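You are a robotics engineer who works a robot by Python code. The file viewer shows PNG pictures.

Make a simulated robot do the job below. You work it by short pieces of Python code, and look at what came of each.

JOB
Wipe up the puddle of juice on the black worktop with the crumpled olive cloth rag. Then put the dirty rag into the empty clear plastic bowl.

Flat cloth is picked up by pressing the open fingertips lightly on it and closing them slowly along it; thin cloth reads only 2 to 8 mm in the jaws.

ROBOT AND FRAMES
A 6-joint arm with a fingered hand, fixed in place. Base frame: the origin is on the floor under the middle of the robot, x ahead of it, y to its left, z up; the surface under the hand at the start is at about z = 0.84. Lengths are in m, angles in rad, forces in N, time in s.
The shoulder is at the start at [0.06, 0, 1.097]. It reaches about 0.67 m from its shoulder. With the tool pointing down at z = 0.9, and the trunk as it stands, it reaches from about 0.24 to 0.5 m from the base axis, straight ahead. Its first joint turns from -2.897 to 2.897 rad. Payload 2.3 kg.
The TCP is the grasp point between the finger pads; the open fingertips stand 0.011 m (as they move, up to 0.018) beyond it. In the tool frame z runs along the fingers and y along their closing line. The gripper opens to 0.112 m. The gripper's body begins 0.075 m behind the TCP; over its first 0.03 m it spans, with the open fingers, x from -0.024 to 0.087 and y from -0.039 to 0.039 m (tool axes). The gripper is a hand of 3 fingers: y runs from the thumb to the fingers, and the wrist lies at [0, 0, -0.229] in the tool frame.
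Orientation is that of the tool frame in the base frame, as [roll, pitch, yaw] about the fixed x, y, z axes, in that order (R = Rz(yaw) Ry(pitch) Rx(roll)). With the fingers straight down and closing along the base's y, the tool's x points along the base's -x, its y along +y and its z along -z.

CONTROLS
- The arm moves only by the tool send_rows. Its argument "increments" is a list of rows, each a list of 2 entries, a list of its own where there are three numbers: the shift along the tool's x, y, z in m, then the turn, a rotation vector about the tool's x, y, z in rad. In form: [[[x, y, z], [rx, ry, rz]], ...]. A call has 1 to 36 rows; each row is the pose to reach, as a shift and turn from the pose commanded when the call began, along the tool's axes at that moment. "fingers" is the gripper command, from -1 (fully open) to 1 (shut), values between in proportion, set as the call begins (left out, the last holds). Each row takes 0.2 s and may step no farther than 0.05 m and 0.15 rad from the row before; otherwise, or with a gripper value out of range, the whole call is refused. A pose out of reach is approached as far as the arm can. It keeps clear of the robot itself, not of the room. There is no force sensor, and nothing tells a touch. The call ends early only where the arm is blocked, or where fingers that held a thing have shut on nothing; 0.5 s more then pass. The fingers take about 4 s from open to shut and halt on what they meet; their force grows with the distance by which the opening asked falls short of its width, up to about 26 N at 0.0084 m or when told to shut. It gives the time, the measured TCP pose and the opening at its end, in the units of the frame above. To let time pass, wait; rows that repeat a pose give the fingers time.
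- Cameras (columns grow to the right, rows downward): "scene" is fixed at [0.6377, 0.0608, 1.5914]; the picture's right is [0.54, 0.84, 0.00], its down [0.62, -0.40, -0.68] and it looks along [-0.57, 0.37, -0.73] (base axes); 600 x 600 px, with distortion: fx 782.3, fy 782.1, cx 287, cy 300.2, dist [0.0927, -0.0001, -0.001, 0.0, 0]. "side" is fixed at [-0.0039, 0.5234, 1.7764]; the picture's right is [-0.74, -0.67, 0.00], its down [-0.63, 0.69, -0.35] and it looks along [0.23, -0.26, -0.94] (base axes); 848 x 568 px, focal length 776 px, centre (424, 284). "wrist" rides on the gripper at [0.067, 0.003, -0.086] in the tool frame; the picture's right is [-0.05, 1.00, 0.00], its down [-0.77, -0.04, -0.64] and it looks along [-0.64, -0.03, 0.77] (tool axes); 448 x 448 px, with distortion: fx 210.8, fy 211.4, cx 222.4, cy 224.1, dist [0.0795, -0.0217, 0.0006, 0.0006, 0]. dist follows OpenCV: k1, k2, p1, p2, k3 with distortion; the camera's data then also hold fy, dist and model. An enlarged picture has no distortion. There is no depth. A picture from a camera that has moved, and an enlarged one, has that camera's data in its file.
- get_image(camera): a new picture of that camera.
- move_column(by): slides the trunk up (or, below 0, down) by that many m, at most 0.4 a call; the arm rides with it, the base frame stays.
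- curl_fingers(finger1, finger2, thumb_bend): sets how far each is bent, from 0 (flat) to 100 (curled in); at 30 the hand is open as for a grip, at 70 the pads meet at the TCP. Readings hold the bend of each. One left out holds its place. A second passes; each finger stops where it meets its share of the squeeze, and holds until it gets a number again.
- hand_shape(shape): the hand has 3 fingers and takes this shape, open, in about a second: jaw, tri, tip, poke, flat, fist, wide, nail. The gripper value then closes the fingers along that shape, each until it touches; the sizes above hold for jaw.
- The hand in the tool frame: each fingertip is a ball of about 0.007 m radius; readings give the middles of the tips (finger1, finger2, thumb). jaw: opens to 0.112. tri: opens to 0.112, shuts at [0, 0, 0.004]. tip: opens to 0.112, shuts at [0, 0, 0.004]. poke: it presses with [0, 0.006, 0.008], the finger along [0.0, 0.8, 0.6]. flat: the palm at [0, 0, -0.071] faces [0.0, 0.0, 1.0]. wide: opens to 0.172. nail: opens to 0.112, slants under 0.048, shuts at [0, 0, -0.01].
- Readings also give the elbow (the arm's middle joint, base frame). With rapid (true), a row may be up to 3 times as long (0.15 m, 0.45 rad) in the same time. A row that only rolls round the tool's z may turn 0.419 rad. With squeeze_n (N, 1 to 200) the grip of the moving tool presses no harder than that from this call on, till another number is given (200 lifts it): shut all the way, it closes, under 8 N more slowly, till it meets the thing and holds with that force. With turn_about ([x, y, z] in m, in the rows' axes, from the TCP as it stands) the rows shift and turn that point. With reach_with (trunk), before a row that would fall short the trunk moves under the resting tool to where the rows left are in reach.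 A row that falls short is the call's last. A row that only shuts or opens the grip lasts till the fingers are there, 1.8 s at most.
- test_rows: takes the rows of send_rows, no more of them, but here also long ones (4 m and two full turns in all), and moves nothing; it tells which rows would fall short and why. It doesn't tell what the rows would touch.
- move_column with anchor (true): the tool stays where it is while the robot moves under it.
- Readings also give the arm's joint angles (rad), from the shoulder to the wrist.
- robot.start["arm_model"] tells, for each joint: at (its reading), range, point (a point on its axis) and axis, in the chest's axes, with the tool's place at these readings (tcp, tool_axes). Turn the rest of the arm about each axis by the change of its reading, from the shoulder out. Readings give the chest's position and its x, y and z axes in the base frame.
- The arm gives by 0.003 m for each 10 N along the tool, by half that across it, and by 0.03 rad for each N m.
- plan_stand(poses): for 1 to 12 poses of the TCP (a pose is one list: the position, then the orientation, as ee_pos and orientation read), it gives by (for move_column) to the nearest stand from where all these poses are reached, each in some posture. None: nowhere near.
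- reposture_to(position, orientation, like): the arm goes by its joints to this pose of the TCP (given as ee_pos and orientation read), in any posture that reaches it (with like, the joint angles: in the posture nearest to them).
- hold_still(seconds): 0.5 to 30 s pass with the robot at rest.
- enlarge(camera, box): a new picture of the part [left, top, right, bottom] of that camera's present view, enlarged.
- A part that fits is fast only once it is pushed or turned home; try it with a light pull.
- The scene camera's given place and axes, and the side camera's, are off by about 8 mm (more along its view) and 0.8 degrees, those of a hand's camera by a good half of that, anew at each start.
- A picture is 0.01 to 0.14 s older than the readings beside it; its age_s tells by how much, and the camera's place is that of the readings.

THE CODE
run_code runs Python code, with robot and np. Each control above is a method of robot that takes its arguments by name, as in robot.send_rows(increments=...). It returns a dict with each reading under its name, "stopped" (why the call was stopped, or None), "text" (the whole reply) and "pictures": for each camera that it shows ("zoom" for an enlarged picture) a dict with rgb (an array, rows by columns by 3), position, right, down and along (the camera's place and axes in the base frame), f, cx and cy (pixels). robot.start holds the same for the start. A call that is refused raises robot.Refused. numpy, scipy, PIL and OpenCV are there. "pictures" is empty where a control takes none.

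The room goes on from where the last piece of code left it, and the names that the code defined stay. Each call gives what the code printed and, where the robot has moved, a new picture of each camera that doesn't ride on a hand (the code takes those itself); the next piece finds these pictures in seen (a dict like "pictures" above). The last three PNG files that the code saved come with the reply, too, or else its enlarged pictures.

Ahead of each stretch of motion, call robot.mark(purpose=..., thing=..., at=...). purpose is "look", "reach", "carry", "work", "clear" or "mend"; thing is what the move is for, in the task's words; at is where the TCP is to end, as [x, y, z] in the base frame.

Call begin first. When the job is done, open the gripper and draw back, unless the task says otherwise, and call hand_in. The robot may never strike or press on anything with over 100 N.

Request:
begin()

```text
The code runs in /workdir/runs/start0.
clock: 0.0
ee_pos: [-0.016, 0.2369, 1.2087]
orientation: [3.141, -0.002, 3.141]
gripper_width: 0.112
shape: jaw
bend: [30.0, 30.0, 30.0]
fingertips: [[0.01, 0.0618, 0.0044], [-0.0106, 0.0623, 0.0056], [0.0002, -0.0633, 0.0038]]
joint angles: [-1.869, 0.187, 0.0, 0.92, -1.203, 2.763, -0.904]
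elbow: [0.0394, 0.0681, 1.3188]
trunk travel left (down, up): [-0.452, 0.138]
chest position: [-0.0026, 0.002, 1.0979]
chest axes: [[1.0, 0.0004, 0.0018], [-0.0004, 1.0, -0.0012], [-0.0018, 0.0012, 1.0]]
at 0 s; pictures: scene, side
```

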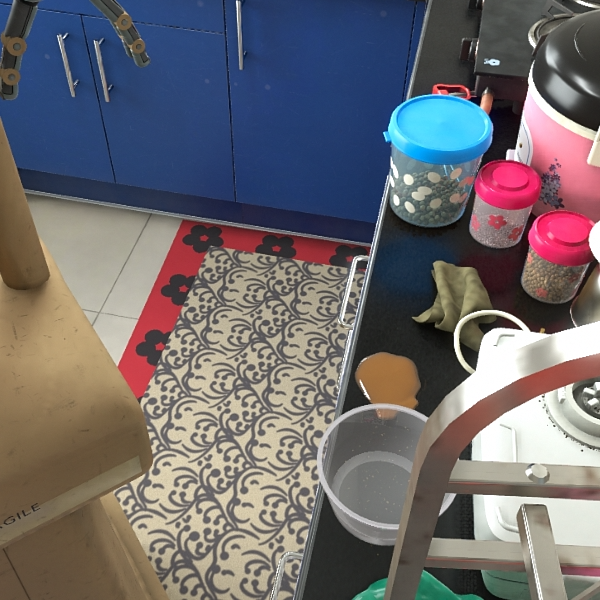

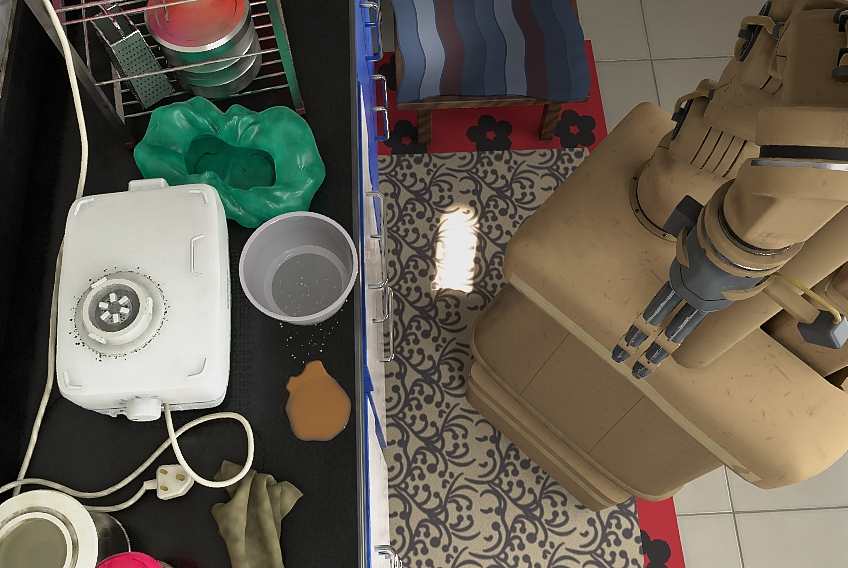

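```python
import pprint
s=robot.start
for k,v in s.items():
    if k!='pictures': print(k, v)
for c,p in s['pictures'].items():
    print(c,{k:v for k,v in p.items() if k!='rgb'})
from PIL import Image
r=robot.enlarge(camera='scene',box=[320,220,560,460]); Image.fromarray(r['pictures']['zoom']['rgb']).save('a.png'); print({k:v for k,v in r['pictures']['zoom'].items() if k!='rgb'}); zs=r['pictures']['zoom']
r=robot.enlarge(camera='side',box=[140,328,380,568]); Image.fromarray(r['pictures']['zoom']['rgb']).save('b.png'); print({k:v for k,v in r['pictures']['zoom'].items() if k!='rgb'}); zd=r['pictures']['zoom']
r=robot.get_image(camera='wrist'); Image.fromarray(r['pictures']['wrist']['rgb']).save('c.png'); print({k:v for k,v in r['pictures']['wrist'].items() if k!='rgb'})
```

```text
stopped None
text clock: 0.0
ee_pos: [-0.016, 0.2369, 1.2087]
orientation: [3.141, -0.002, 3.141]
gripper_width: 0.112
shape: jaw
bend: [30.0, 30.0, 30.0]
fingertips: [[0.01, 0.0618, 0.0044], [-0.0106, 0.0623, 0.0056], [0.0002, -0.0633, 0.0038]]
joint angles: [-1.869, 0.187, 0.0, 0.92, -1.203, 2.763, -0.904]
elbow: [0.0394, 0.0681, 1.3188]
trunk travel left (down, up): [-0.452, 0.138]
chest position: [-0.0026, 0.002, 1.0979]
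chest axes: [[1.0, 0.0004, 0.0018], [-0.0004, 1.0, -0.0012], [-0.0018, 0.0012, 1.0]]
clock 0.0
ee_pos [-0.016, 0.2369, 1.2087]
orientation [3.141, -0.002, 3.141]
gripper_width 0.112
shape jaw
bend [30.0, 30.0, 30.0]
fingertips [[0.01, 0.0618, 0.0044], [-0.0106, 0.0623, 0.0056], [0.0002, -0.0633, 0.0038]]
joint angles [-1.869, 0.187, 0.0, 0.92, -1.203, 2.763, -0.904]
elbow [0.0394, 0.0681, 1.3188]
trunk travel left (down, up) [-0.452, 0.138]
chest position [-0.0026, 0.002, 1.0979]
chest axes [[1.0, 0.0004, 0.0018], [-0.0004, 1.0, -0.0012], [-0.0018, 0.0012, 1.0]]
arm_model {'at': [-1.8689, 0.1864, 0.0, 0.91961, -1.20183, 2.76233, -0.90408], 'range': [[-2.86234, 2.86234], [-1.46608, 2.05949], [0.0, 0.0], [0.03491, 2.56563], [-2.86234, 2.86234], [-2.86234, 2.86234], [-3.00197, 3.00197]], 'point': [[0.0617, -0.0012, -0.1415], [0.062, -0.0014, -0.0003], [0.0583, 0.0107, 0.0672], [0.0412, 0.0671, 0.2191], [0.0275, 0.1119, 0.2763], [-0.01, 0.2345, 0.3409], [-0.0104, 0.2347, 0.2709]], 'axis': [[-0.0018, 0.0012, -1.0], [-0.9559, -0.2937, 0.0013], [0.0, 0.0, 0.0], [-0.9559, -0.2937, 0.0013], [-0.2618, 0.8539, 0.4499], [-0.5371, 0.6824, -0.4959], [-0.0046, 0.0027, -1.0]], 'slides': [False, False, False, False, False, False, False], 'tcp': [-0.0111, 0.2351, 0.1122], 'tool_axes': [[-1.0, 0.0009, 0.0046], [0.0009, 1.0, 0.0027], [-0.0046, 0.0027, -1.0]]}
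scene {'position': array([0.6377, 0.0608, 1.5914]), 'right': array([0.5407, 0.8412, 0.    ]), 'down': array([ 0.6168, -0.3964, -0.68  ]), 'along': array([-0.5721,  0.3677, -0.7332]), 'f': 782.3, 'cx': 287.0, 'cy': 300.2, 'fy': 782.1, 'dist': array([ 0.0927, -0.0001, -0.001 ,  0.    ,  0.    ]), 'model': 'radial', 'age_s': 0.104}
wrist {'position': array([-0.0832,  0.2405,  1.295 ]), 'right': array([4.640e-02, 9.989e-01, 6.000e-04]), 'down': array([ 0.7723, -0.0362,  0.6342]), 'along': array([ 0.6336, -0.029 , -0.7732]), 'f': 210.8, 'cx': 222.4, 'cy': 224.1, 'fy': 211.4, 'dist': array([ 0.0795, -0.0217,  0.0006,  0.0006,  0.    ]), 'model': 'radial', 'age_s': 0.134}
side {'position': array([-0.0039,  0.5234,  1.7764]), 'right': array([-0.7399, -0.6727,  0.    ]), 'down': array([-0.6303,  0.6933, -0.3493]), 'along': array([ 0.235 , -0.2585, -0.937 ]), 'f': 775.9, 'cx': 424.0, 'cy': 284.0, 'age_s': 0.114}
{'position': array([0.6377, 0.0608, 1.5914]), 'right': array([0.5407, 0.8412, 0.    ]), 'down': array([ 0.6168, -0.3964, -0.68  ]), 'along': array([-0.5721,  0.3677, -0.7332]), 'f': 1960.5, 'cx': -79.6, 'cy': 200.6, 'age_s': 0.104}
{'position': array([-0.0039,  0.5234,  1.7764]), 'right': array([-0.7399, -0.6727,  0.    ]), 'down': array([-0.6303,  0.6933, -0.3493]), 'along': array([ 0.235 , -0.2585, -0.937 ]), 'f': 1836.4, 'cx': 812.1, 'cy': -104.1, 'age_s': 0.114}
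{'position': array([-0.0832,  0.2405,  1.295 ]), 'right': array([4.640e-02, 9.989e-01, 6.000e-04]), 'down': array([ 0.7723, -0.0362,  0.6342]), 'along': array([ 0.6336, -0.029 , -0.7732]), 'f': 210.8, 'cx': 222.4, 'cy': 224.1, 'fy': 211.4, 'dist': array([ 0.0795, -0.0217,  0.0006,  0.0006,  0.    ]), 'model': 'radial', 'age_s': 0.134}
at 0 s; pictures: a.png, b.png, c.png
```

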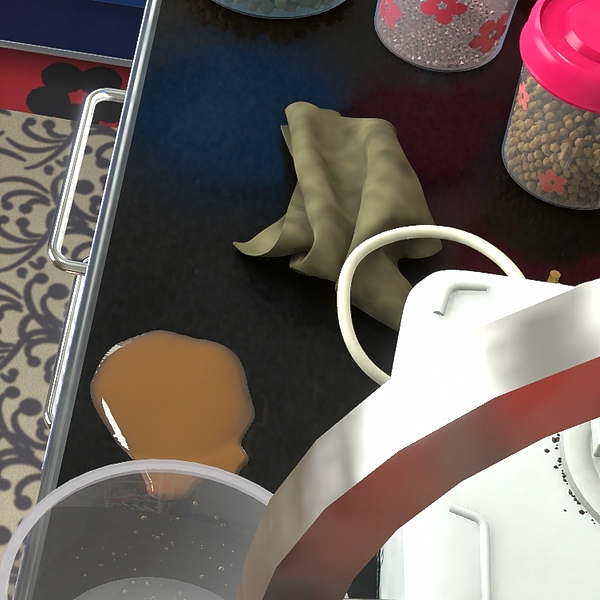

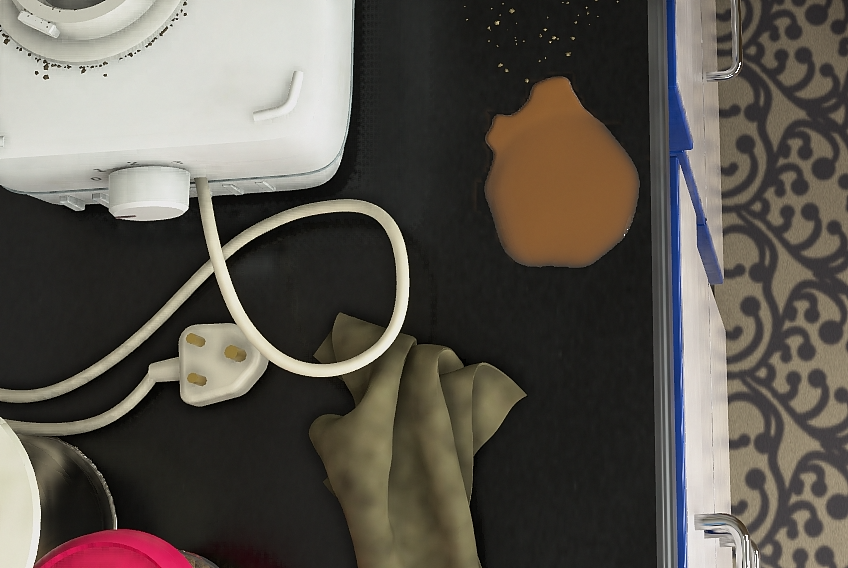

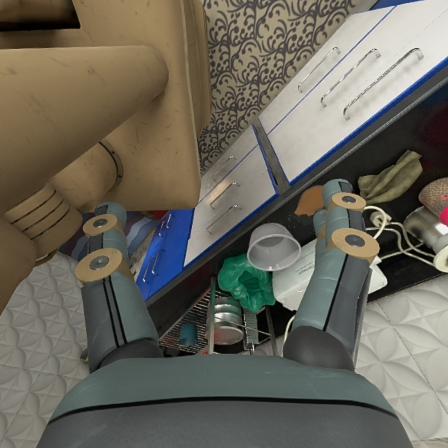

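```python
import cv2
from scipy.spatial.transform import Rotation as Rot
np.set_printoptions(precision=4,suppress=True)
def ray(p,uv):
    u,v=uv
    if 'dist' in p:
        K=np.array([[p['f'],0,p['cx']],[0,p.get('fy',p['f']),p['cy']],[0,0,1]])
        x,y=cv2.undistortPoints(np.array([[[u,v]]],float),K,np.array(p['dist']))[0,0]
    else:
        x=(u-p['cx'])/p['f'];y=(v-p['cy'])/p['f']
    d=np.array(p['along'])+x*np.array(p['right'])+y*np.array(p['down'])
    return np.array(p['position']),d/np.linalg.norm(d)
def onz(p,uv,z):
    o,d=ray(p,uv); return o+d*(z-o[2])/d[2]
def tri(*obs):
    A=np.zeros((3,3));b=np.zeros(3);L=[]
    for p,uv in obs:
        o,d=ray(p,uv);M=np.eye(3)-np.outer(d,d);A+=M;b+=M@o;L.append((o,M))
    X=np.linalg.solve(A,b)
    return X,[round(float(np.linalg.norm(M@(X-o))),4) for o,M in L]
def proj(p,X):
    X=np.atleast_2d(X)-p['position']
    c=np.stack([X@p['right'],X@p['down'],X@p['along']],1)
    K=np.array([[p['f'],0,p['cx']],[0,p.get('fy',p['f']),p['cy']],[0,0,1]])
    return cv2.projectPoints(c,np.zeros(3),np.zeros(3),K,np.array(p.get('dist',np.zeros(5)),float))[0][:,0]
S0=s['pictures']['scene'];D0=s['pictures']['side'];W0=s['pictures']['wrist']
print('rag tip',tri((zs,(233,243)),(zd,(526,395))))
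print('lobe',tri((zs,(247,460)),(zd,(494,117))))
print('lobe2',tri((zs,(165,499)),(zd,(558,76))))
print('rag right corner',tri((zs,(441,248)),(zd,(312,425))))
print('pin',tri((zs,(555,272)),(zd,(231,352))))
def zoom(cam,box,fn=None):
    r=robot.enlarge(camera=cam,box=box);z=r['pictures']['zoom']
    if fn: Image.fromarray(z['rgb']).save(fn)
    return z
zs2=zoom('scene',[300,330,520,550],'a.png')
zd2=zoom('side',[200,200,400,450],'b.png')
zw=zoom('wrist',[270,110,448,288],'c.png')
```

```text
rag tip (array([0.1602, 0.5565, 0.8372]), [0.0019, 0.0019])
lobe (array([0.2722, 0.4707, 0.8443]), [0.0039, 0.0039])
lobe2 (array([0.2649, 0.4311, 0.8352]), [0.0028, 0.0028])
rag right corner (array([0.2259, 0.6365, 0.8468]), [0.0021, 0.0021])
pin (array([0.2786, 0.6425, 0.8749]), [0.0101, 0.0101])
at 0 s; pictures: a.png, b.png, c.png
```

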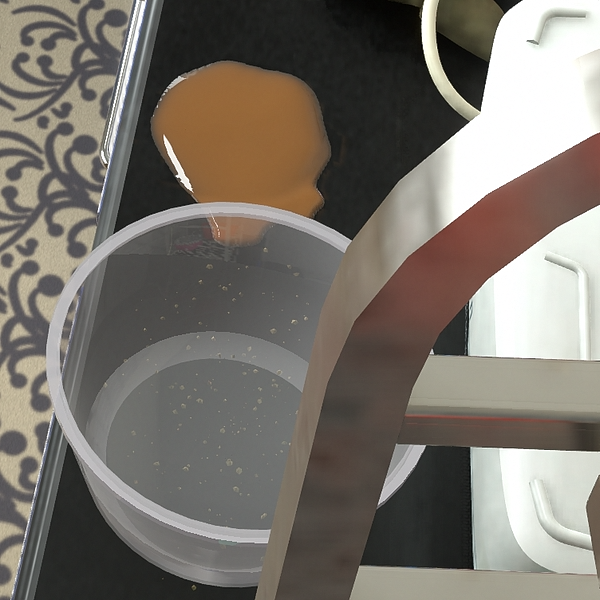

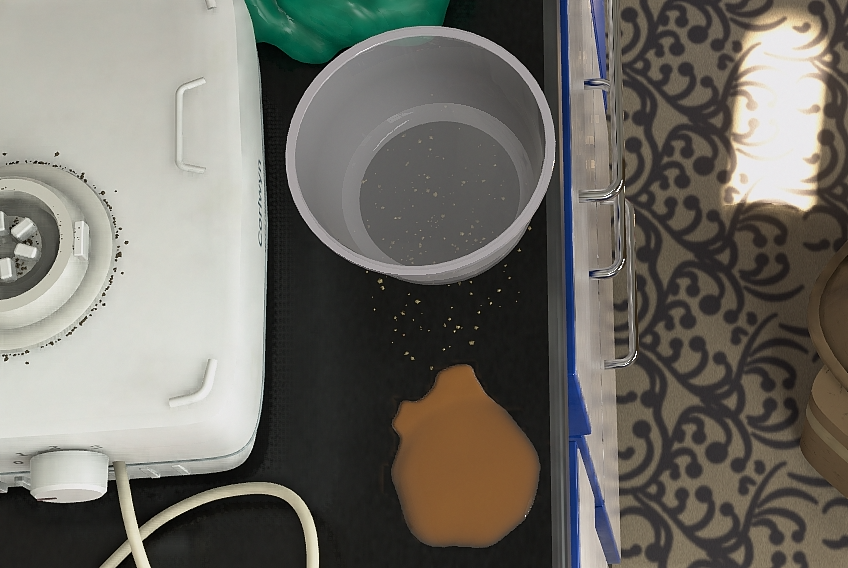

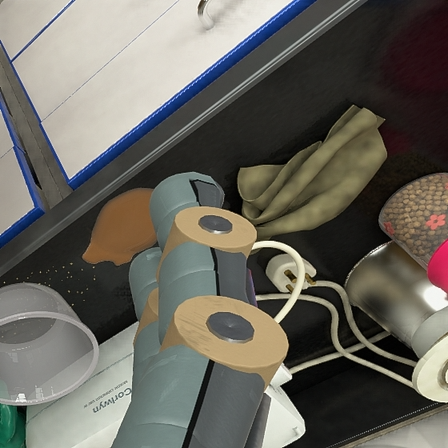

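```python
Z=0.838
e1=onz(D0,(352,100),Z);e2=onz(D0,(357,560),Z);print(e1,e2)
e3=onz(S0,(393,180),Z);e4=onz(S0,(305,590),Z);print(e3,e4)
U=(e1-e2);U/=np.linalg.norm(U);V=np.array([-U[1],U[0],0]);print(U,V, e1@V,e3@V,e4@V)
def uv(X): X=np.asarray(X);return np.array([X@U,X@V,X[...,2]]).T
def xyz(u,v,z): return u*U+v*V+np.array([0,0,z])
def ortho(p,z=Z,u0=-0.52,u1=0.12,v0=0.38,v1=0.76,res=0.0006,grid=True):
    us=np.arange(u0,u1,res);vs=np.arange(v1,v0,-res)
    uu,vv=np.meshgrid(us,vs)
    X=uu[...,None]*U+vv[...,None]*V+np.array([0,0,z])
    px=proj(p,X.reshape(-1,3)).reshape(uu.shape+(2,)).astype(np.float32)
    im=cv2.remap(p['rgb'],px[...,0],px[...,1],cv2.INTER_CUBIC)
    if grid:
        for g in np.arange(np.ceil(u0*20)/20,u1,0.05):
            c=int((g-u0)/res);cv2.line(im,(c,0),(c,im.shape[0]),(0,160,160),1);cv2.putText(im,'%.2f'%g,(c+2,12),0,0.4,(255,255,0))
        for g in np.arange(np.ceil(v0*20)/20,v1,0.05):
            c=int((v1-g)/res);cv2.line(im,(0,c),(im.shape[1],c),(0,160,160),1);cv2.putText(im,'%.2f'%g,(2,c-2),0,0.4,(255,255,0))
    return im
Image.fromarray(ortho(S0)).save('a.png');Image.fromarray(ortho(D0)).save('b.png');Image.fromarray(ortho(zw)).save('c.png')
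from scipy.optimize import least_squares
rimD=[(420,27),(287,160),(555,150),(420,277),(330,68),(510,58),(330,248),(510,238)]
rimS=[(235,202),(46,355),(130,228),(75,280),(330,226),(240,543),(90,465),(160,522)]
def f(q):
    return [np.linalg.norm(onz(p,a,q[2])[:2]-q[:2])-q[3] for p,L in((zd2,rimD),(zs2,rimS)) for a in L]
o=least_squares(f,[0.35,0.35,0.92,0.07]);print(o.x,o.fun,uv(o.x[:3]));bowl=o.x
```

```text
[0.4939 0.1274 0.838 ] [0.0621 0.5643 0.838 ]
[-0.073   0.7097  0.838 ] [0.3817 0.2461 0.838 ]
[ 0.7029 -0.7113  0.    ] [0.7113 0.7029 0.    ] 0.44082958811793876 0.44690728193891166 0.44445557667063024
[0.3429 0.3689 0.9066 0.0705] [ 0.0016 -0.001   0.0021  0.0006 -0.0012  0.0005 -0.0007  0.0004  0.0007
 -0.0005 -0.0013 -0.0024  0.0017  0.0005 -0.0012  0.0003] [-0.0213  0.5032  0.9066]
at 0 s; pictures: a.png, b.png, c.png
```

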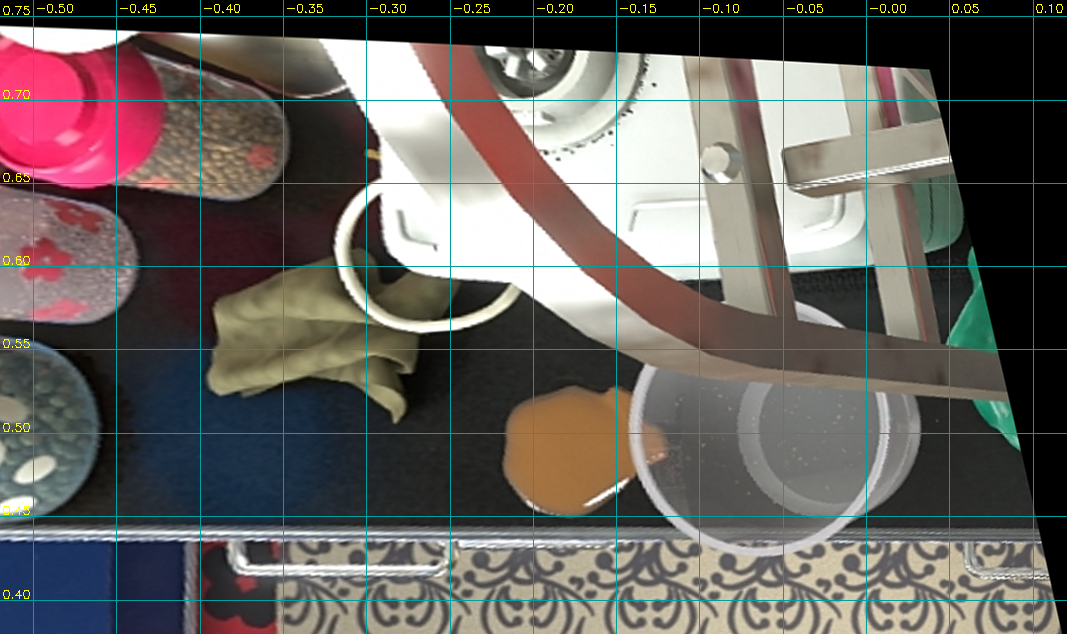

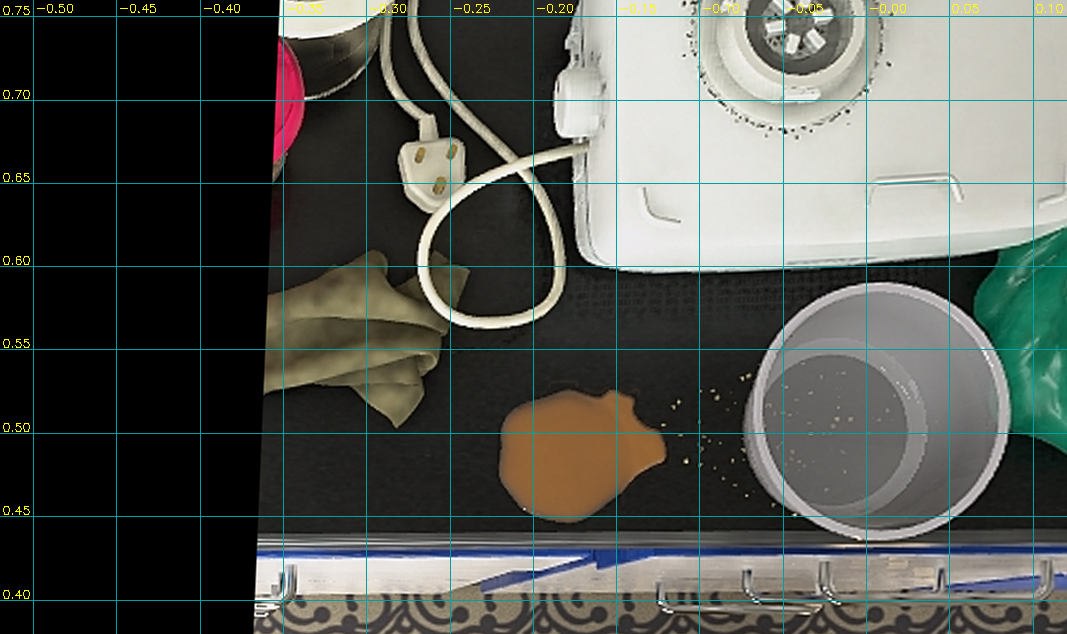

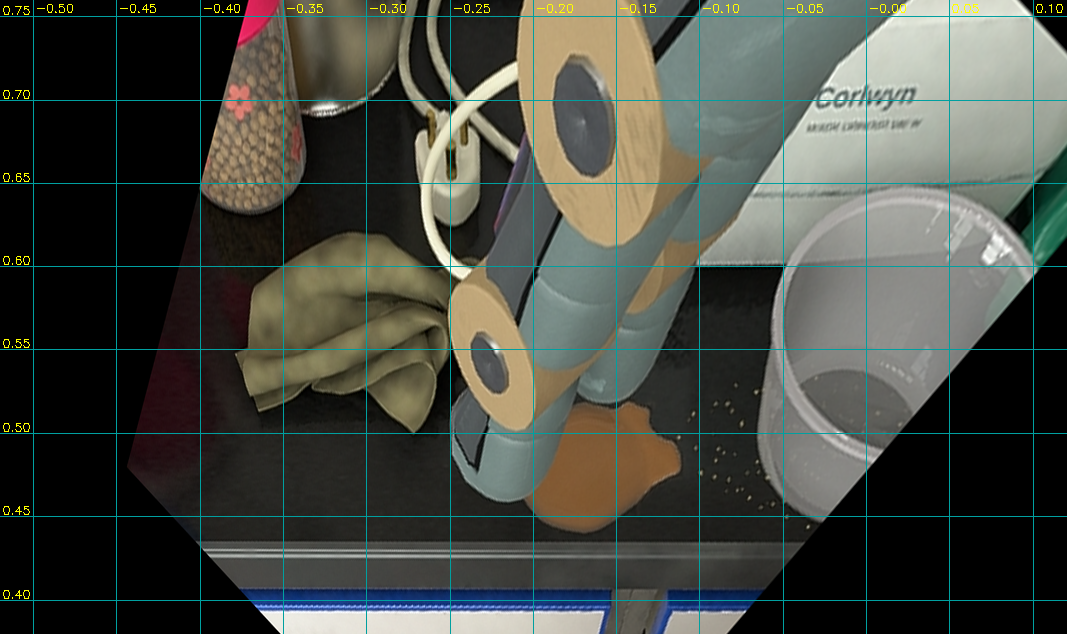

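```python
zs3=zoom('scene',[400,245,520,365],'a.png')
zd3=zoom('side',[150,405,320,568],'b.png')
zw3=zoom('wrist',[345,135,435,225],'c.png')
SH=np.array([0.0594,0.0006,1.0976])
def toolR(az,tilt,roll=0):
    # az: base azimuth that the fingers lean toward; camera (tool x) on the upper side
    h=np.array([np.cos(az),np.sin(az),0]);z=h*np.sin(tilt)+np.array([0,0,-np.cos(tilt)])
    x=h*np.cos(tilt)+np.array([0,0,np.sin(tilt)]);y=np.cross(z,x)
    return np.stack([x,y,z],1)@Rot.from_rotvec([0,0,roll]).as_matrix()
def rpy(R): return Rot.from_matrix(R).as_euler('xyz')
for (u,v) in [(-0.30,0.545),(-0.32,0.555)]:
    P=xyz(u,v,0.856);az=np.arctan2(P[1]-SH[1],P[0]-SH[0])
    for t in [0,30,40,45,50,55,60,65]:
        try:
            r=robot.plan_stand(poses=[list(P)+list(rpy(toolR(az,np.radians(t))))]);print(u,v,P,round(np.degrees(az)),t,r['text'][:200])
        except Exception as e: print(e)
```

```text
-0.3 0.545 [0.1768 0.5965 0.856 ] 79 0 by: None
-0.3 0.545 [0.1768 0.5965 0.856 ] 79 30 by: None
-0.3 0.545 [0.1768 0.5965 0.856 ] 79 40 by: None
-0.3 0.545 [0.1768 0.5965 0.856 ] 79 45 by: None
-0.3 0.545 [0.1768 0.5965 0.856 ] 79 50 by: None
-0.3 0.545 [0.1768 0.5965 0.856 ] 79 55 by: -0.1
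-0.3 0.545 [0.1768 0.5965 0.856 ] 79 60 by: -0.1
-0.3 0.545 [0.1768 0.5965 0.856 ] 79 65 by: -0.1
-0.32 0.555 [0.1698 0.6177 0.856 ] 80 0 by: None
-0.32 0.555 [0.1698 0.6177 0.856 ] 80 30 by: None
-0.32 0.555 [0.1698 0.6177 0.856 ] 80 40 by: None
-0.32 0.555 [0.1698 0.6177 0.856 ] 80 45 by: None
-0.32 0.555 [0.1698 0.6177 0.856 ] 80 50 by: None
-0.32 0.555 [0.1698 0.6177 0.856 ] 80 55 by: None
-0.32 0.555 [0.1698 0.6177 0.856 ] 80 60 by: None
-0.32 0.555 [0.1698 0.6177 0.856 ] 80 65 by: None
at 0 s; pictures: scene, side, a.png, b.png, c.png
```

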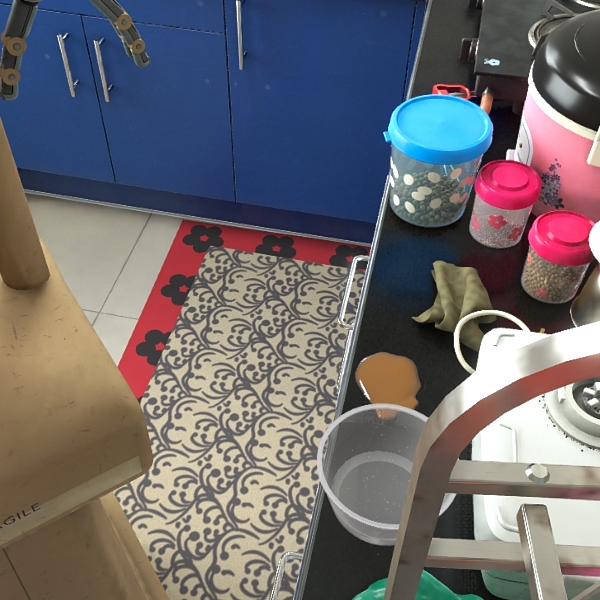

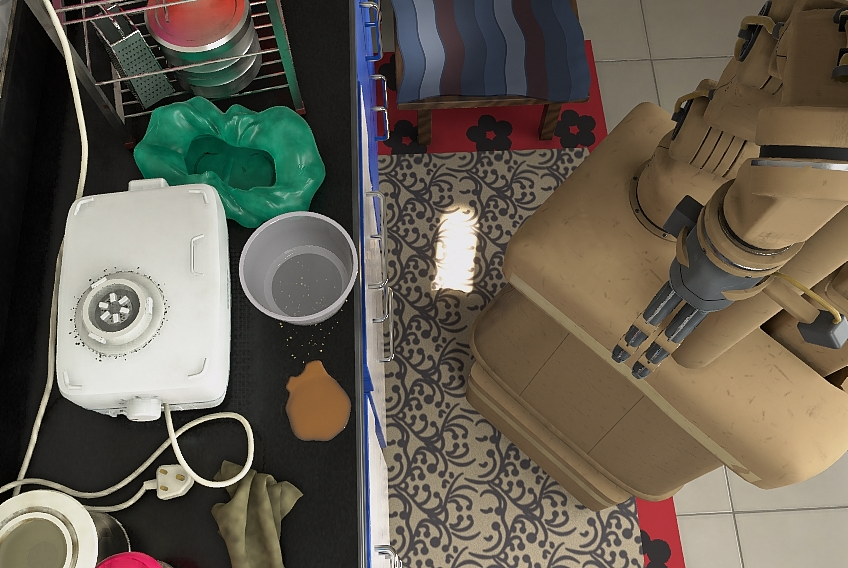

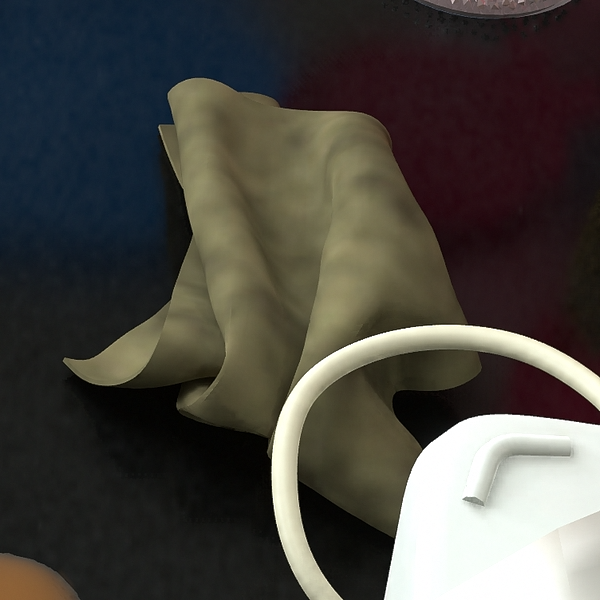

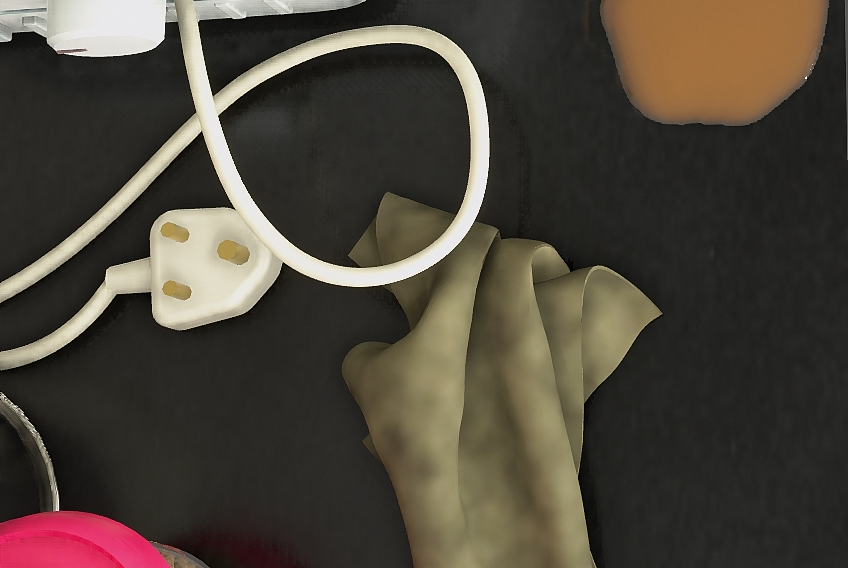

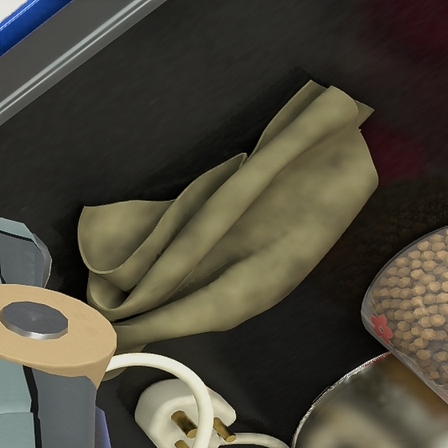

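```python
am=s['arm_model']
def fk(q,chest=np.array(s['chest position']),full=False):
    T=np.eye(4);pts=[]
    for i in range(7):
        p=np.array(am['point'][i]);pts.append((T@np.r_[p,1])[:3])
        a=np.array(am['axis'][i],float)
        if not a.any(): continue
        R=Rot.from_rotvec(a/np.linalg.norm(a)*(q[i]-am['at'][i])).as_matrix()
        M=np.eye(4);M[:3,:3]=R;M[:3,3]=p-R@p;T=T@M
    C=np.array(s['chest axes']).T
    P=C@(T@np.r_[am['tcp'],1])[:3]+chest;R=C@T[:3,:3]@np.array(am['tool_axes']).T
    if full: return P,R,np.array(pts)@C.T+chest
    return P,R
print(fk(s['joint angles']))
for e in [0.035,0.1,0.2,0.3,0.4,0.5,0.92]:
    q=list(am['at']);q[3]=e;pts=fk(q,full=True)[2];print(e,np.linalg.norm(pts[5]-pts[1]))
for d in [0.47,0.50,0.52,0.54,0.56,0.57,0.58,0.59,0.60,0.61,0.62]:
    az=np.radians(78);P=np.r_[SH[:2]+d*np.array([np.cos(az),np.sin(az)]),0.854]
    for t in range(0,80,3):
        r=robot.plan_stand(poses=[list(P)+list(rpy(toolR(az,np.radians(t))))])
        if r.get('by') is not None: print(d,t,r['text'], d-0.229*np.sin(np.radians(t)));break
print('tip',*(lambda a:(uv(a[0]),a[1]))(tri((zs3,(64,359)),(zd3,(662,315)),(zw3,(82,206)))))
for n,o in dict(fold1=[(zs3,(115,385)),(zd3,(597,266)),(zw3,(100,273))],fold2=[(zs3,(180,405)),(zd3,(545,245)),(zw3,(103,310))],farcorner=[(zs3,(160,125)),(zw3,(311,80))],ridgeend=[(zs3,(170,92)),(zw3,(332,86))],lobe=[(zs,(247,460)),(zd,(494,117)),(zw,(118,265))],lobe2=[(zs,(165,499)),(zd,(558,76)),(zw,(83,258))]).items():
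    a=tri(*o);print(n,uv(a[0]),a[1])
```

```text
(array([-0.0139,  0.2372,  1.2096]), array([[-1.    ,  0.0013, -0.002 ],
       [ 0.0013,  1.    ,  0.0005],
       [ 0.002 ,  0.0005, -1.    ]]))
0.035 0.4409322904278833
0.1 0.44240369553083825
0.2 0.4437560656314559
0.3 0.44400100782476304
0.4 0.44313790702099354
0.5 0.44116893072618496
0.92 0.4209844471548703
0.47 15 by: 0.0 0.4107304386715227
0.5 21 by: 0.0 0.4179337395541262
0.52 27 by: 0.0 0.4160361755596438
0.54 33 by: 0.0 0.4152776609815588
0.56 39 by: -0.1 0.41588563044958726
0.57 42 by: -0.1 0.41676909114382144
0.58 45 by: -0.1 0.41807254710828057
0.59 48 by: -0.1 0.41981983496567665
0.6 54 by: -0.1 0.414735108288137
0.61 57 by: -0.1 0.4179444399404979
0.62 63 by: -0.1 0.41595950596086373
tip [-0.2792  0.5042  0.8369] [0.0049, 0.0045, 0.0077]
fold1 [-0.2638  0.5221  0.8547] [0.0021, 0.0047, 0.0045]
fold2 [-0.2562  0.5384  0.8594] [0.0021, 0.0054, 0.0052]
farcorner [-0.3694  0.5204  0.837 ] [0.0048, 0.0048]
ridgeend [-0.3718  0.5213  0.847 ] [0.0052, 0.0052]
lobe [-0.1394  0.522   0.8399] [0.0092, 0.0026, 0.0101]
lobe2 [-0.1169  0.4896  0.8333] [0.0064, 0.0027, 0.0076]
at 0 s; pictures: scene, side
```

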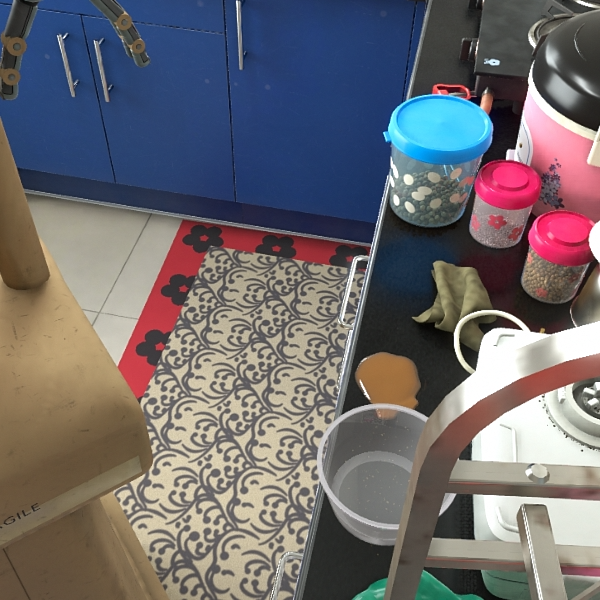

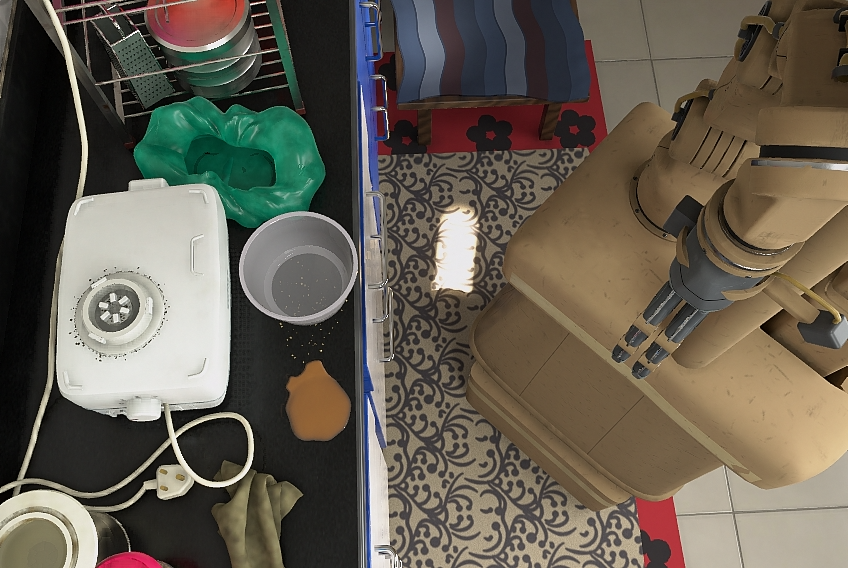

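```python
from scipy.spatial.transform import Slerp
Pc=np.array(s['ee_pos']);Rc=Rot.from_euler('xyz',s['orientation']).as_matrix()
def rows_of(poses,P0=None,R0=None):
    P0=Pc if P0 is None else P0;R0=Rc if R0 is None else R0
    return [[(R0.T@(P-P0)).tolist(),Rot.from_matrix(R0.T@R).as_rotvec().tolist()] for P,R in poses]
def line(P0,R0,P1,R1,n):
    sl=Slerp([0,1],Rot.from_matrix([R0,R1]))
    return [(P0+(P1-P0)*k/n,sl(k/n).as_matrix()) for k in range(1,n+1)]
for (u,v) in [(-0.285,0.535),(-0.30,0.545),(-0.32,0.555)]:
    P=xyz(u,v,0.854);az=np.arctan2(P[1]-SH[1],P[0]-SH[0])
    for t in [38,42,46,50,54,58,62]:
        R=toolR(az,np.radians(t));pre=P-0.1*R[:,2]+[0,0,0.03]
        r=robot.test_rows(increments=rows_of(line(Pc,Rc,pre,R,16)+line(pre,R,P,R,5)))
        W=P-0.229*R[:,2]-SH
        print(u,v,t,round(np.linalg.norm(W),4),round(np.linalg.norm(W[:2]),4),r['text'][:420].replace('\n',' | '))
```

```text
-0.285 0.535 38 0.4541 0.4497 would fall short: row 21 (row 21: the arm is stretched; short by 0.015 m and 0.0 rad; no clear posture reaches the last pose from here; it does with the tool turned by [0.506, -0.105, 0.0] rad about the base axes; with reach_with the robot looks for a place from which the rows are in reach) | fingertips at the last pose, as now bent (base frame): [[0.245, 0.577, 0.857], [0.242, 0.562, 0.845], [0.121, 0.594, 0.852]]
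-0.285 0.535 42 0.4435 0.4374 every row is in reach | fingertips at the last pose, as now bent (base frame): [[0.245, 0.577, 0.858], [0.242, 0.562, 0.844], [0.121, 0.594, 0.852]]
-0.285 0.535 46 0.4342 0.4259 every row is in reach | fingertips at the last pose, as now bent (base frame): [[0.245, 0.577, 0.859], [0.242, 0.563, 0.844], [0.121, 0.595, 0.852]]
-0.285 0.535 50 0.4263 0.4152 every row is in reach | fingertips at the last pose, as now bent (base frame): [[0.245, 0.576, 0.859], [0.242, 0.564, 0.844], [0.121, 0.595, 0.852]]
-0.285 0.535 54 0.4198 0.4054 would fall short: row 16, 17, 18, 19, 20 (row 16: joint 4 at its end (1 is at the shoulder); short by 0.008 m and 0.052 rad; another posture of the arm reaches the last pose; with reach_with the robot looks for a place from which the rows are in reach) | fingertips at the last pose, as now bent (base frame): [[0.245, 0.576, 0.86], [0.242, 0.564, 0.844], [0.121, 0.595, 0.852]]
-0.285 0.535 58 0.4149 0.3965 would fall short: row 16, 17, 18, 19, 20, 21 (row 16: joint 4 at its end (1 is at the shoulder); short by 0.009 m and 0.052 rad; another posture of the arm reaches the last pose; with reach_with the robot looks for a place from which the rows are in reach) | fingertips at the last pose, as now bent (base frame): [[0.245, 0.576, 0.861], [0.243, 0.565, 0.844], [0.121, 0.595, 0.853]]
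-0.285 0.535 62 0.4116 0.3885 would fall short: row 16, 17, 18, 19, 20, 21 (row 16: joint 4 at its end (1 is at the shoulder); short by 0.009 m and 0.052 rad; another posture of the arm reaches the last pose; with reach_with the robot looks for a place from which the rows are in reach) | fingertips at the last pose, as now bent (base frame): [[0.245, 0.575, 0.861], [0.243, 0.566, 0.844], [0.121, 0.595, 0.853]]
-0.3 0.545 38 0.4706 0.4663 would fall short: row 20, 21 (row 20: the arm is stretched; short by 0.025 m and 0.0 rad; no clear posture reaches the last pose from here; with reach_with the robot looks for a place from which the rows are in reach) | fingertips at the last pose, as now bent (base frame): [[0.242, 0.595, 0.857], [0.239, 0.58, 0.845], [0.117, 0.611, 0.852]]
-0.3 0.545 42 0.46 0.4541 would fall short: row 21 (row 21: the arm is stretched; short by 0.023 m and 0.0 rad; no clear posture reaches the last pose from here; with reach_with the robot looks for a place from which the rows are in reach) | fingertips at the last pose, as now bent (base frame): [[0.242, 0.595, 0.858], [0.239, 0.581, 0.844], [0.117, 0.611, 0.852]]
-0.3 0.545 46 0.4506 0.4426 would fall short: row 21 (row 21: the arm is stretched; short by 0.009 m and 0.0 rad; the last pose is in reach with the trunk moved by -0.05 m; with reach_with the robot looks for a place from which the rows are in reach) | fingertips at the last pose, as now bent (base frame): [[0.242, 0.595, 0.859], [0.239, 0.581, 0.844], [0.118, 0.612, 0.852]]
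-0.3 0.545 50 0.4425 0.4319 would fall short: row 21 (row 21: joint 4 at its end (1 is at the shoulder); short by 0.024 m and 0.017 rad; another posture of the arm reaches the last pose; with reach_with the robot looks for a place from which the rows are in reach) | fingertips at the last pose, as now bent (base frame): [[0.242, 0.595, 0.859], [0.239, 0.582, 0.844], [0.118, 0.612, 0.852]]
-0.3 0.545 54 0.4359 0.4221 would fall short: row 16, 17, 18, 19 (row 16: joint 4 at its end (1 is at the shoulder); short by 0.009 m and 0.052 rad; another posture of the arm reaches the last pose; with reach_with the robot looks for a place from which the rows are in reach) | fingertips at the last pose, as now bent (base frame): [[0.242, 0.594, 0.86], [0.239, 0.583, 0.844], [0.118, 0.612, 0.852]]
-0.3 0.545 58 0.4308 0.4131 would fall short: row 16, 17, 18, 19, 20, 21 (row 16: joint 4 at its end (1 is at the shoulder); short by 0.015 m and 0.07 rad; another posture of the arm reaches the last pose; with reach_with the robot looks for a place from which the rows are in reach) | fingertips at the last pose, as now bent (base frame): [[0.241, 0.594, 0.861], [0.239, 0.584, 0.844], [0.118, 0.612, 0.853]]
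-0.3 0.545 62 0.4274 0.4051 would fall short: row 16, 17, 18, 19, 20, 21 (row 16: joint 4 at its end (1 is at the shoulder); short by 0.009 m and 0.052 rad; another posture of the arm reaches the last pose; with reach_with the robot looks for a place from which the rows are in reach) | fingertips at the last pose, as now bent (base frame): [[0.241, 0.594, 0.861], [0.24, 0.584, 0.844], [0.118, 0.612, 0.853]]
-0.32 0.555 38 0.49 0.4859 would fall short: row 18, 19, 20, 21 (row 18: the arm is stretched; short by 0.01 m and 0.0 rad; no clear posture reaches the last pose from here; with reach_with the robot looks for a place from which the rows are in reach) | fingertips at the last pose, as now bent (base frame): [[0.235, 0.618, 0.857], [0.232, 0.602, 0.845], [0.11, 0.631, 0.852]]
-0.32 0.555 42 0.4794 0.4737 would fall short: row 19, 20, 21 (row 19: the arm is stretched; short by 0.01 m and 0.0 rad; no clear posture reaches the last pose from here; with reach_with the robot looks for a place from which the rows are in reach) | fingertips at the last pose, as now bent (base frame): [[0.235, 0.617, 0.858], [0.232, 0.603, 0.844], [0.11, 0.632, 0.852]]
-0.32 0.555 46 0.4699 0.4622 would fall short: row 20, 21 (row 20: the arm is stretched; short by 0.014 m and 0.0 rad; no clear posture reaches the last pose from here; with reach_with the robot looks for a place from which the rows are in reach) | fingertips at the last pose, as now bent (base frame): [[0.235, 0.617, 0.858], [0.232, 0.604, 0.844], [0.11, 0.632, 0.852]]
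-0.32 0.555 50 0.4617 0.4515 would fall short: row 16, 18, 21 (row 16: the arm can't take that pose from this posture; short by 0.006 m and 0.035 rad; no clear posture reaches the last pose from here; with reach_with the robot looks for a place from which the rows are in reach) | fingertips at the last pose, as now bent (base frame): [[0.235, 0.617, 0.859], [0.232, 0.604, 0.844], [0.11, 0.632, 0.852]]
-0.32 0.555 54 0.4549 0.4417 would fall short: row 16, 21 (row 16: joint 4 at its end (1 is at the shoulder); short by 0.009 m and 0.052 rad; the last pose is in reach with the trunk moved by -0.1 m; with reach_with the robot looks for a place from which the rows are in reach) | fingertips at the last pose, as now bent (base frame): [[0.235, 0.617, 0.86], [0.232, 0.605, 0.844], [0.11, 0.632, 0.852]]
-0.32 0.555 58 0.4497 0.4327 would fall short: row 16, 17, 18, 19, 21 (row 16: joint 4 at its end (1 is at the shoulder); short by 0.009 m and 0.052 rad; the last pose is in reach with the trunk moved by -0.05 m; with reach_with the robot looks for a place from which the rows are in reach) | fingertips at the last pose, as now bent (base frame): [[0.234, 0.616, 0.861], [0.233, 0.606, 0.844], [0.11, 0.632, 0.853]]
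-0.32 0.555 62 0.446 0.4247 would fall short: row 16, 17, 18, 19, 20 (row 16: joint 4 at its end (1 is at the shoulder); short by 0.009 m and 0.052 rad; the last pose is in reach with the trunk moved by -0.05 m; with reach_with the robot looks for a place from which the rows are in reach) | fingertips at the last pose, as now bent (base frame): [[0.234, 0.616, 0.861], [0.233, 0.607, 0.844], [0.11, 0.632, 0.853]]
at 0 s; pictures: scene, side
```

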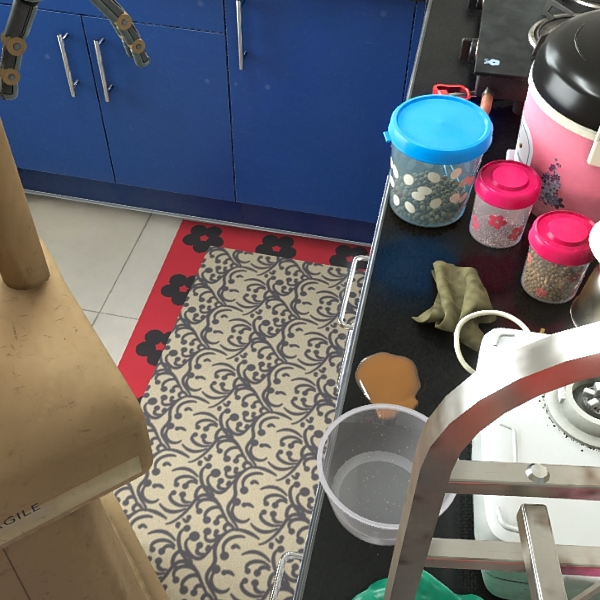

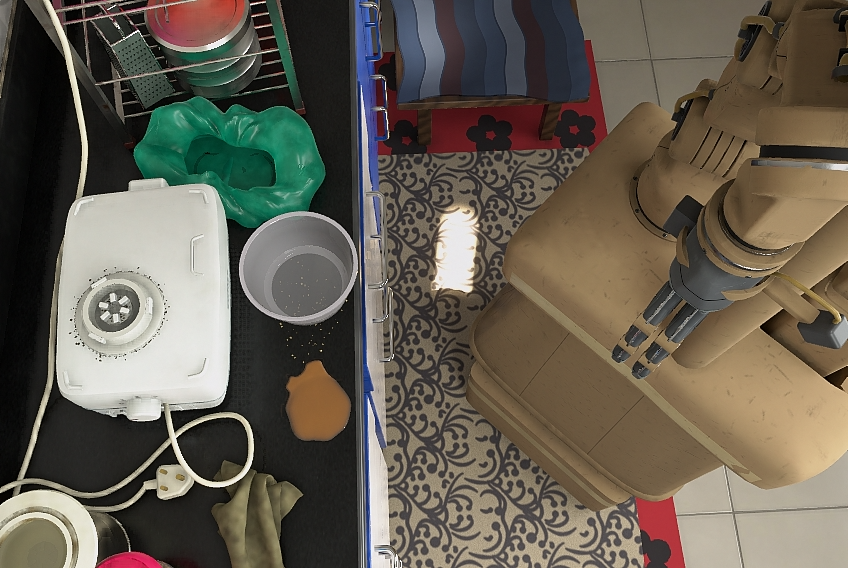

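```python
IDX=[0,1,3,4,5,6]
CH0=np.array(s['chest position'])
def ik(P,R,q0,chest=CH0):
    def mk(x):
        q=np.zeros(7);q[IDX]=x;return q
    def f(x):
        p,r=fk(mk(x),chest);return np.r_[p-P,0.2*Rot.from_matrix(r@R.T).as_rotvec()]
    o=least_squares(f,np.array(q0)[IDX],method='lm');return mk(o.x),np.linalg.norm(o.fun)
def track(poses,q0,chest=CH0):
    out=[];q=q0
    for P,R in poses:
        q,e=ik(P,R,q,chest);out.append((q,e))
    return out
for dz in [0,-0.05,-0.1,-0.15]:
  for (u,v,z,t,daz) in [(-0.285,0.535,.854,45,0),(-0.30,0.545,.854,50,0),(-0.30,0.545,.854,52,-12),(-0.30,0.545,.854,52,12),(-0.31,0.55,.854,55,0),(-0.22,0.49,.86,30,0),(-0.14,0.49,.86,30,0),(-0.2,0.49,1.0,30,0),(-0.021,0.503,1.02,20,0),(-0.021,0.503,.92,15,0)]:
    P=xyz(u,v,z);az=np.arctan2(P[1]-SH[1],P[0]-SH[0])+np.radians(daz);R=toolR(az,np.radians(t))
    o=track(line(Pc+[0,0,dz],Rc,P,R,14),s['joint angles'],CH0+[0,0,dz])
    print(dz,u,v,z,t,daz,o[-1][0].round(2),round(o[-1][1],4))
# cord
cD=np.array([(187,5),(200,85),(220,160),(255,220),(300,260),(355,277),(410,268),(455,235),(478,180),(479,120),(462,62),(420,36),(360,36),(300,53),(240,85)],float)
cS=np.array([(590,385),(545,355),(500,341),(450,337),(400,340),(350,355),(315,380),(292,420),(284,470),(288,525),(305,575),(320,598)],float)
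from scipy.interpolate import splprep,splev
tck,_=splprep(cD.T,s=0);cDd=np.array(splev(np.linspace(0,1,300),tck)).T
for a in cS:
    L=[tri((zs3,a),(zd3,b)) for b in cDd];L=[l for l in L if 0.84<l[0][2]<0.93]
    l=min(L,key=lambda l:l[1][0]);print(a,uv(l[0]),l[1])
```

```text
0 -0.285 0.535 0.854 45 0 [-1.36  1.45  0.    0.63 -0.08  0.31  1.49] 0.0
0 -0.3 0.545 0.854 50 0 [-1.38  1.59  0.    0.42 -0.08  0.3   1.49] 0.0
0 -0.3 0.545 0.854 52 -12 [-1.46  1.67  0.    0.27 -0.77  0.44  2.27] 0.0006
0 -0.3 0.545 0.854 52 12 [-1.29  1.67  0.    0.27  0.55  0.44  0.65] 0.0007
0 -0.31 0.55 0.854 55 0 [-1.38  1.7   0.    0.27  3.2  -0.25 -1.51] 0.0002
0 -0.22 0.49 0.86 30 0 [-1.31  1.14  0.    1.11 -0.11  0.43  1.46] 0.0
0 -0.14 0.49 0.86 30 0 [-1.16  0.99  0.    1.44 -0.05  0.22  1.51] 0.0
0 -0.2 0.49 1.0 30 0 [-1.27  0.79  0.    1.1  -0.22  0.84  1.35] 0.0
0 -0.021 0.503 1.02 20 0 [-0.91  0.72  0.    1.06 -0.33  1.19  1.24] 0.0
0 -0.021 0.503 0.92 15 0 [-0.91  0.94  0.    1.09 -0.26  0.99  1.31] 0.0
-0.05 -0.285 0.535 0.854 45 0 [-1.36  1.27  0.    0.77 -0.09  0.36  1.48] 0.0
-0.05 -0.3 0.545 0.854 50 0 [-1.38  1.35  0.    0.68 -0.07  0.27  1.5 ] 0.0
-0.05 -0.3 0.545 0.854 52 -12 [-1.46  1.38  0.    0.66 -0.91  0.37  2.46] 0.0
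-0.05 -0.3 0.545 0.854 52 12 [-1.29  1.38  0.    0.65  0.72  0.37  0.5 ] 0.0
-0.05 -0.31 0.55 0.854 55 0 [-1.38  1.38  0.    0.69 -0.03  0.12  1.54] 0.0
-0.05 -0.22 0.49 0.86 30 0 [-1.31  1.    0.    1.13 -0.14  0.56  1.43] 0.0
-0.05 -0.14 0.49 0.86 30 0 [-1.16  0.85  0.    1.46 -0.09  0.37  1.48] 0.0
-0.05 -0.2 0.49 1.0 30 0 [-1.27  0.77  0.    0.91 -0.3   1.1   1.27] 0.0
-0.05 -0.021 0.503 1.02 20 0 [-0.91  0.74  0.    0.79 -0.44  1.5   1.13] 0.0
-0.05 -0.021 0.503 0.92 15 0 [-0.91  0.87  0.    0.99 -0.33  1.2   1.24] 0.0
-0.1 -0.285 0.535 0.854 45 0 [-1.36  1.15  0.    0.79 -0.12  0.48  1.45] 0.0
-0.1 -0.3 0.545 0.854 50 0 [-1.38  1.21  0.    0.74 -0.09  0.37  1.48] 0.0
-0.1 -0.3 0.545 0.854 52 -12 [-1.46  1.23  0.    0.72 -0.78  0.44  2.28] 0.0
-0.1 -0.3 0.545 0.854 52 12 [-1.29  1.23  0.    0.72  0.56  0.44  0.64] 0.0
-0.1 -0.31 0.55 0.854 55 0 [-1.38  1.23  0.    0.78 -0.05  0.21  1.52] 0.0
-0.1 -0.22 0.49 0.86 30 0 [-1.31  0.9   0.    1.08 -0.19  0.74  1.38] 0.0
-0.1 -0.14 0.49 0.86 30 0 [-1.16  0.73  0.    1.42 -0.14  0.55  1.43] 0.0
-0.1 -0.2 0.49 1.0 30 0 [-1.27  0.88  0.    0.46 -0.44  1.52  1.13] 0.0
-0.1 -0.021 0.503 1.02 20 0 [-0.91  0.89  0.    0.27 -0.64  1.97  0.93] 0.0062
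-0.1 -0.021 0.503 0.92 15 0 [-0.91  0.86  0.    0.78 -0.43  1.48  1.14] 0.0
-0.15 -0.285 0.535 0.854 45 0 [-1.36  1.08  0.    0.69 -0.17  0.68  1.4 ] 0.0
-0.15 -0.3 0.545 0.854 50 0 [-1.38  1.13  0.    0.67 -0.14  0.55  1.43] 0.0
-0.15 -0.3 0.545 0.854 52 -12 [-1.46  1.14  0.    0.67 -0.65  0.58  2.06] 0.0
-0.15 -0.3 0.545 0.854 52 12 [-1.29  1.14  0.    0.67  0.35  0.58  0.79] 0.0
-0.15 -0.31 0.55 0.854 55 0 [-1.38  1.12  0.    0.75 -0.09  0.36  1.48] 0.0
-0.15 -0.22 0.49 0.86 30 0 [-1.31  0.85  0.    0.95 -0.25  0.96  1.32] 0.0
-0.15 -0.14 0.49 0.86 30 0 [-1.16  0.65  0.    1.32 -0.2   0.76  1.37] 0.0
-0.15 -0.2 0.49 1.0 30 0 [-1.27  0.87  0.    0.27 -0.52  1.7   1.05] 0.015
-0.15 -0.021 0.503 1.02 20 0 [-0.91  0.79  0.    0.27 -0.67  2.01  0.9 ] 0.0251
-0.15 -0.021 0.503 0.92 15 0 [-0.91  0.99  0.    0.27 -0.64  1.95  0.93] 0.0034
[590. 385.] [-0.25    0.6283  0.8954] [0.0001, 0.0001]
[545. 355.] [-0.2616  0.6184  0.8908] [0.0001, 0.0001]
[500. 341.] [-0.2681  0.6087  0.8865] [0.0002, 0.0002]
[450. 337.] [-0.2716  0.5974  0.8813] [0.0, 0.0]
[400. 340.] [-0.2712  0.5859  0.8779] [0.0001, 0.0001]
[350. 355.] [-0.267   0.575   0.8743] [0.0002, 0.0002]
[315. 380.] [-0.2599  0.5673  0.871 ] [0.0, 0.0]
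[292. 420.] [-0.2506  0.5632  0.8655] [0.0001, 0.0001]
[284. 470.] [-0.2076  0.5598  0.8957] [0.0, 0.0]
[288. 525.] [-0.2046  0.5633  0.8801] [0.0001, 0.0001]
[305. 575.] [-0.1983  0.5694  0.8707] [0.0001, 0.0001]
[320. 598.] [-0.1952  0.5736  0.8671] [0.0, 0.0]
at 0 s; pictures: none, as the robot has not moved
```

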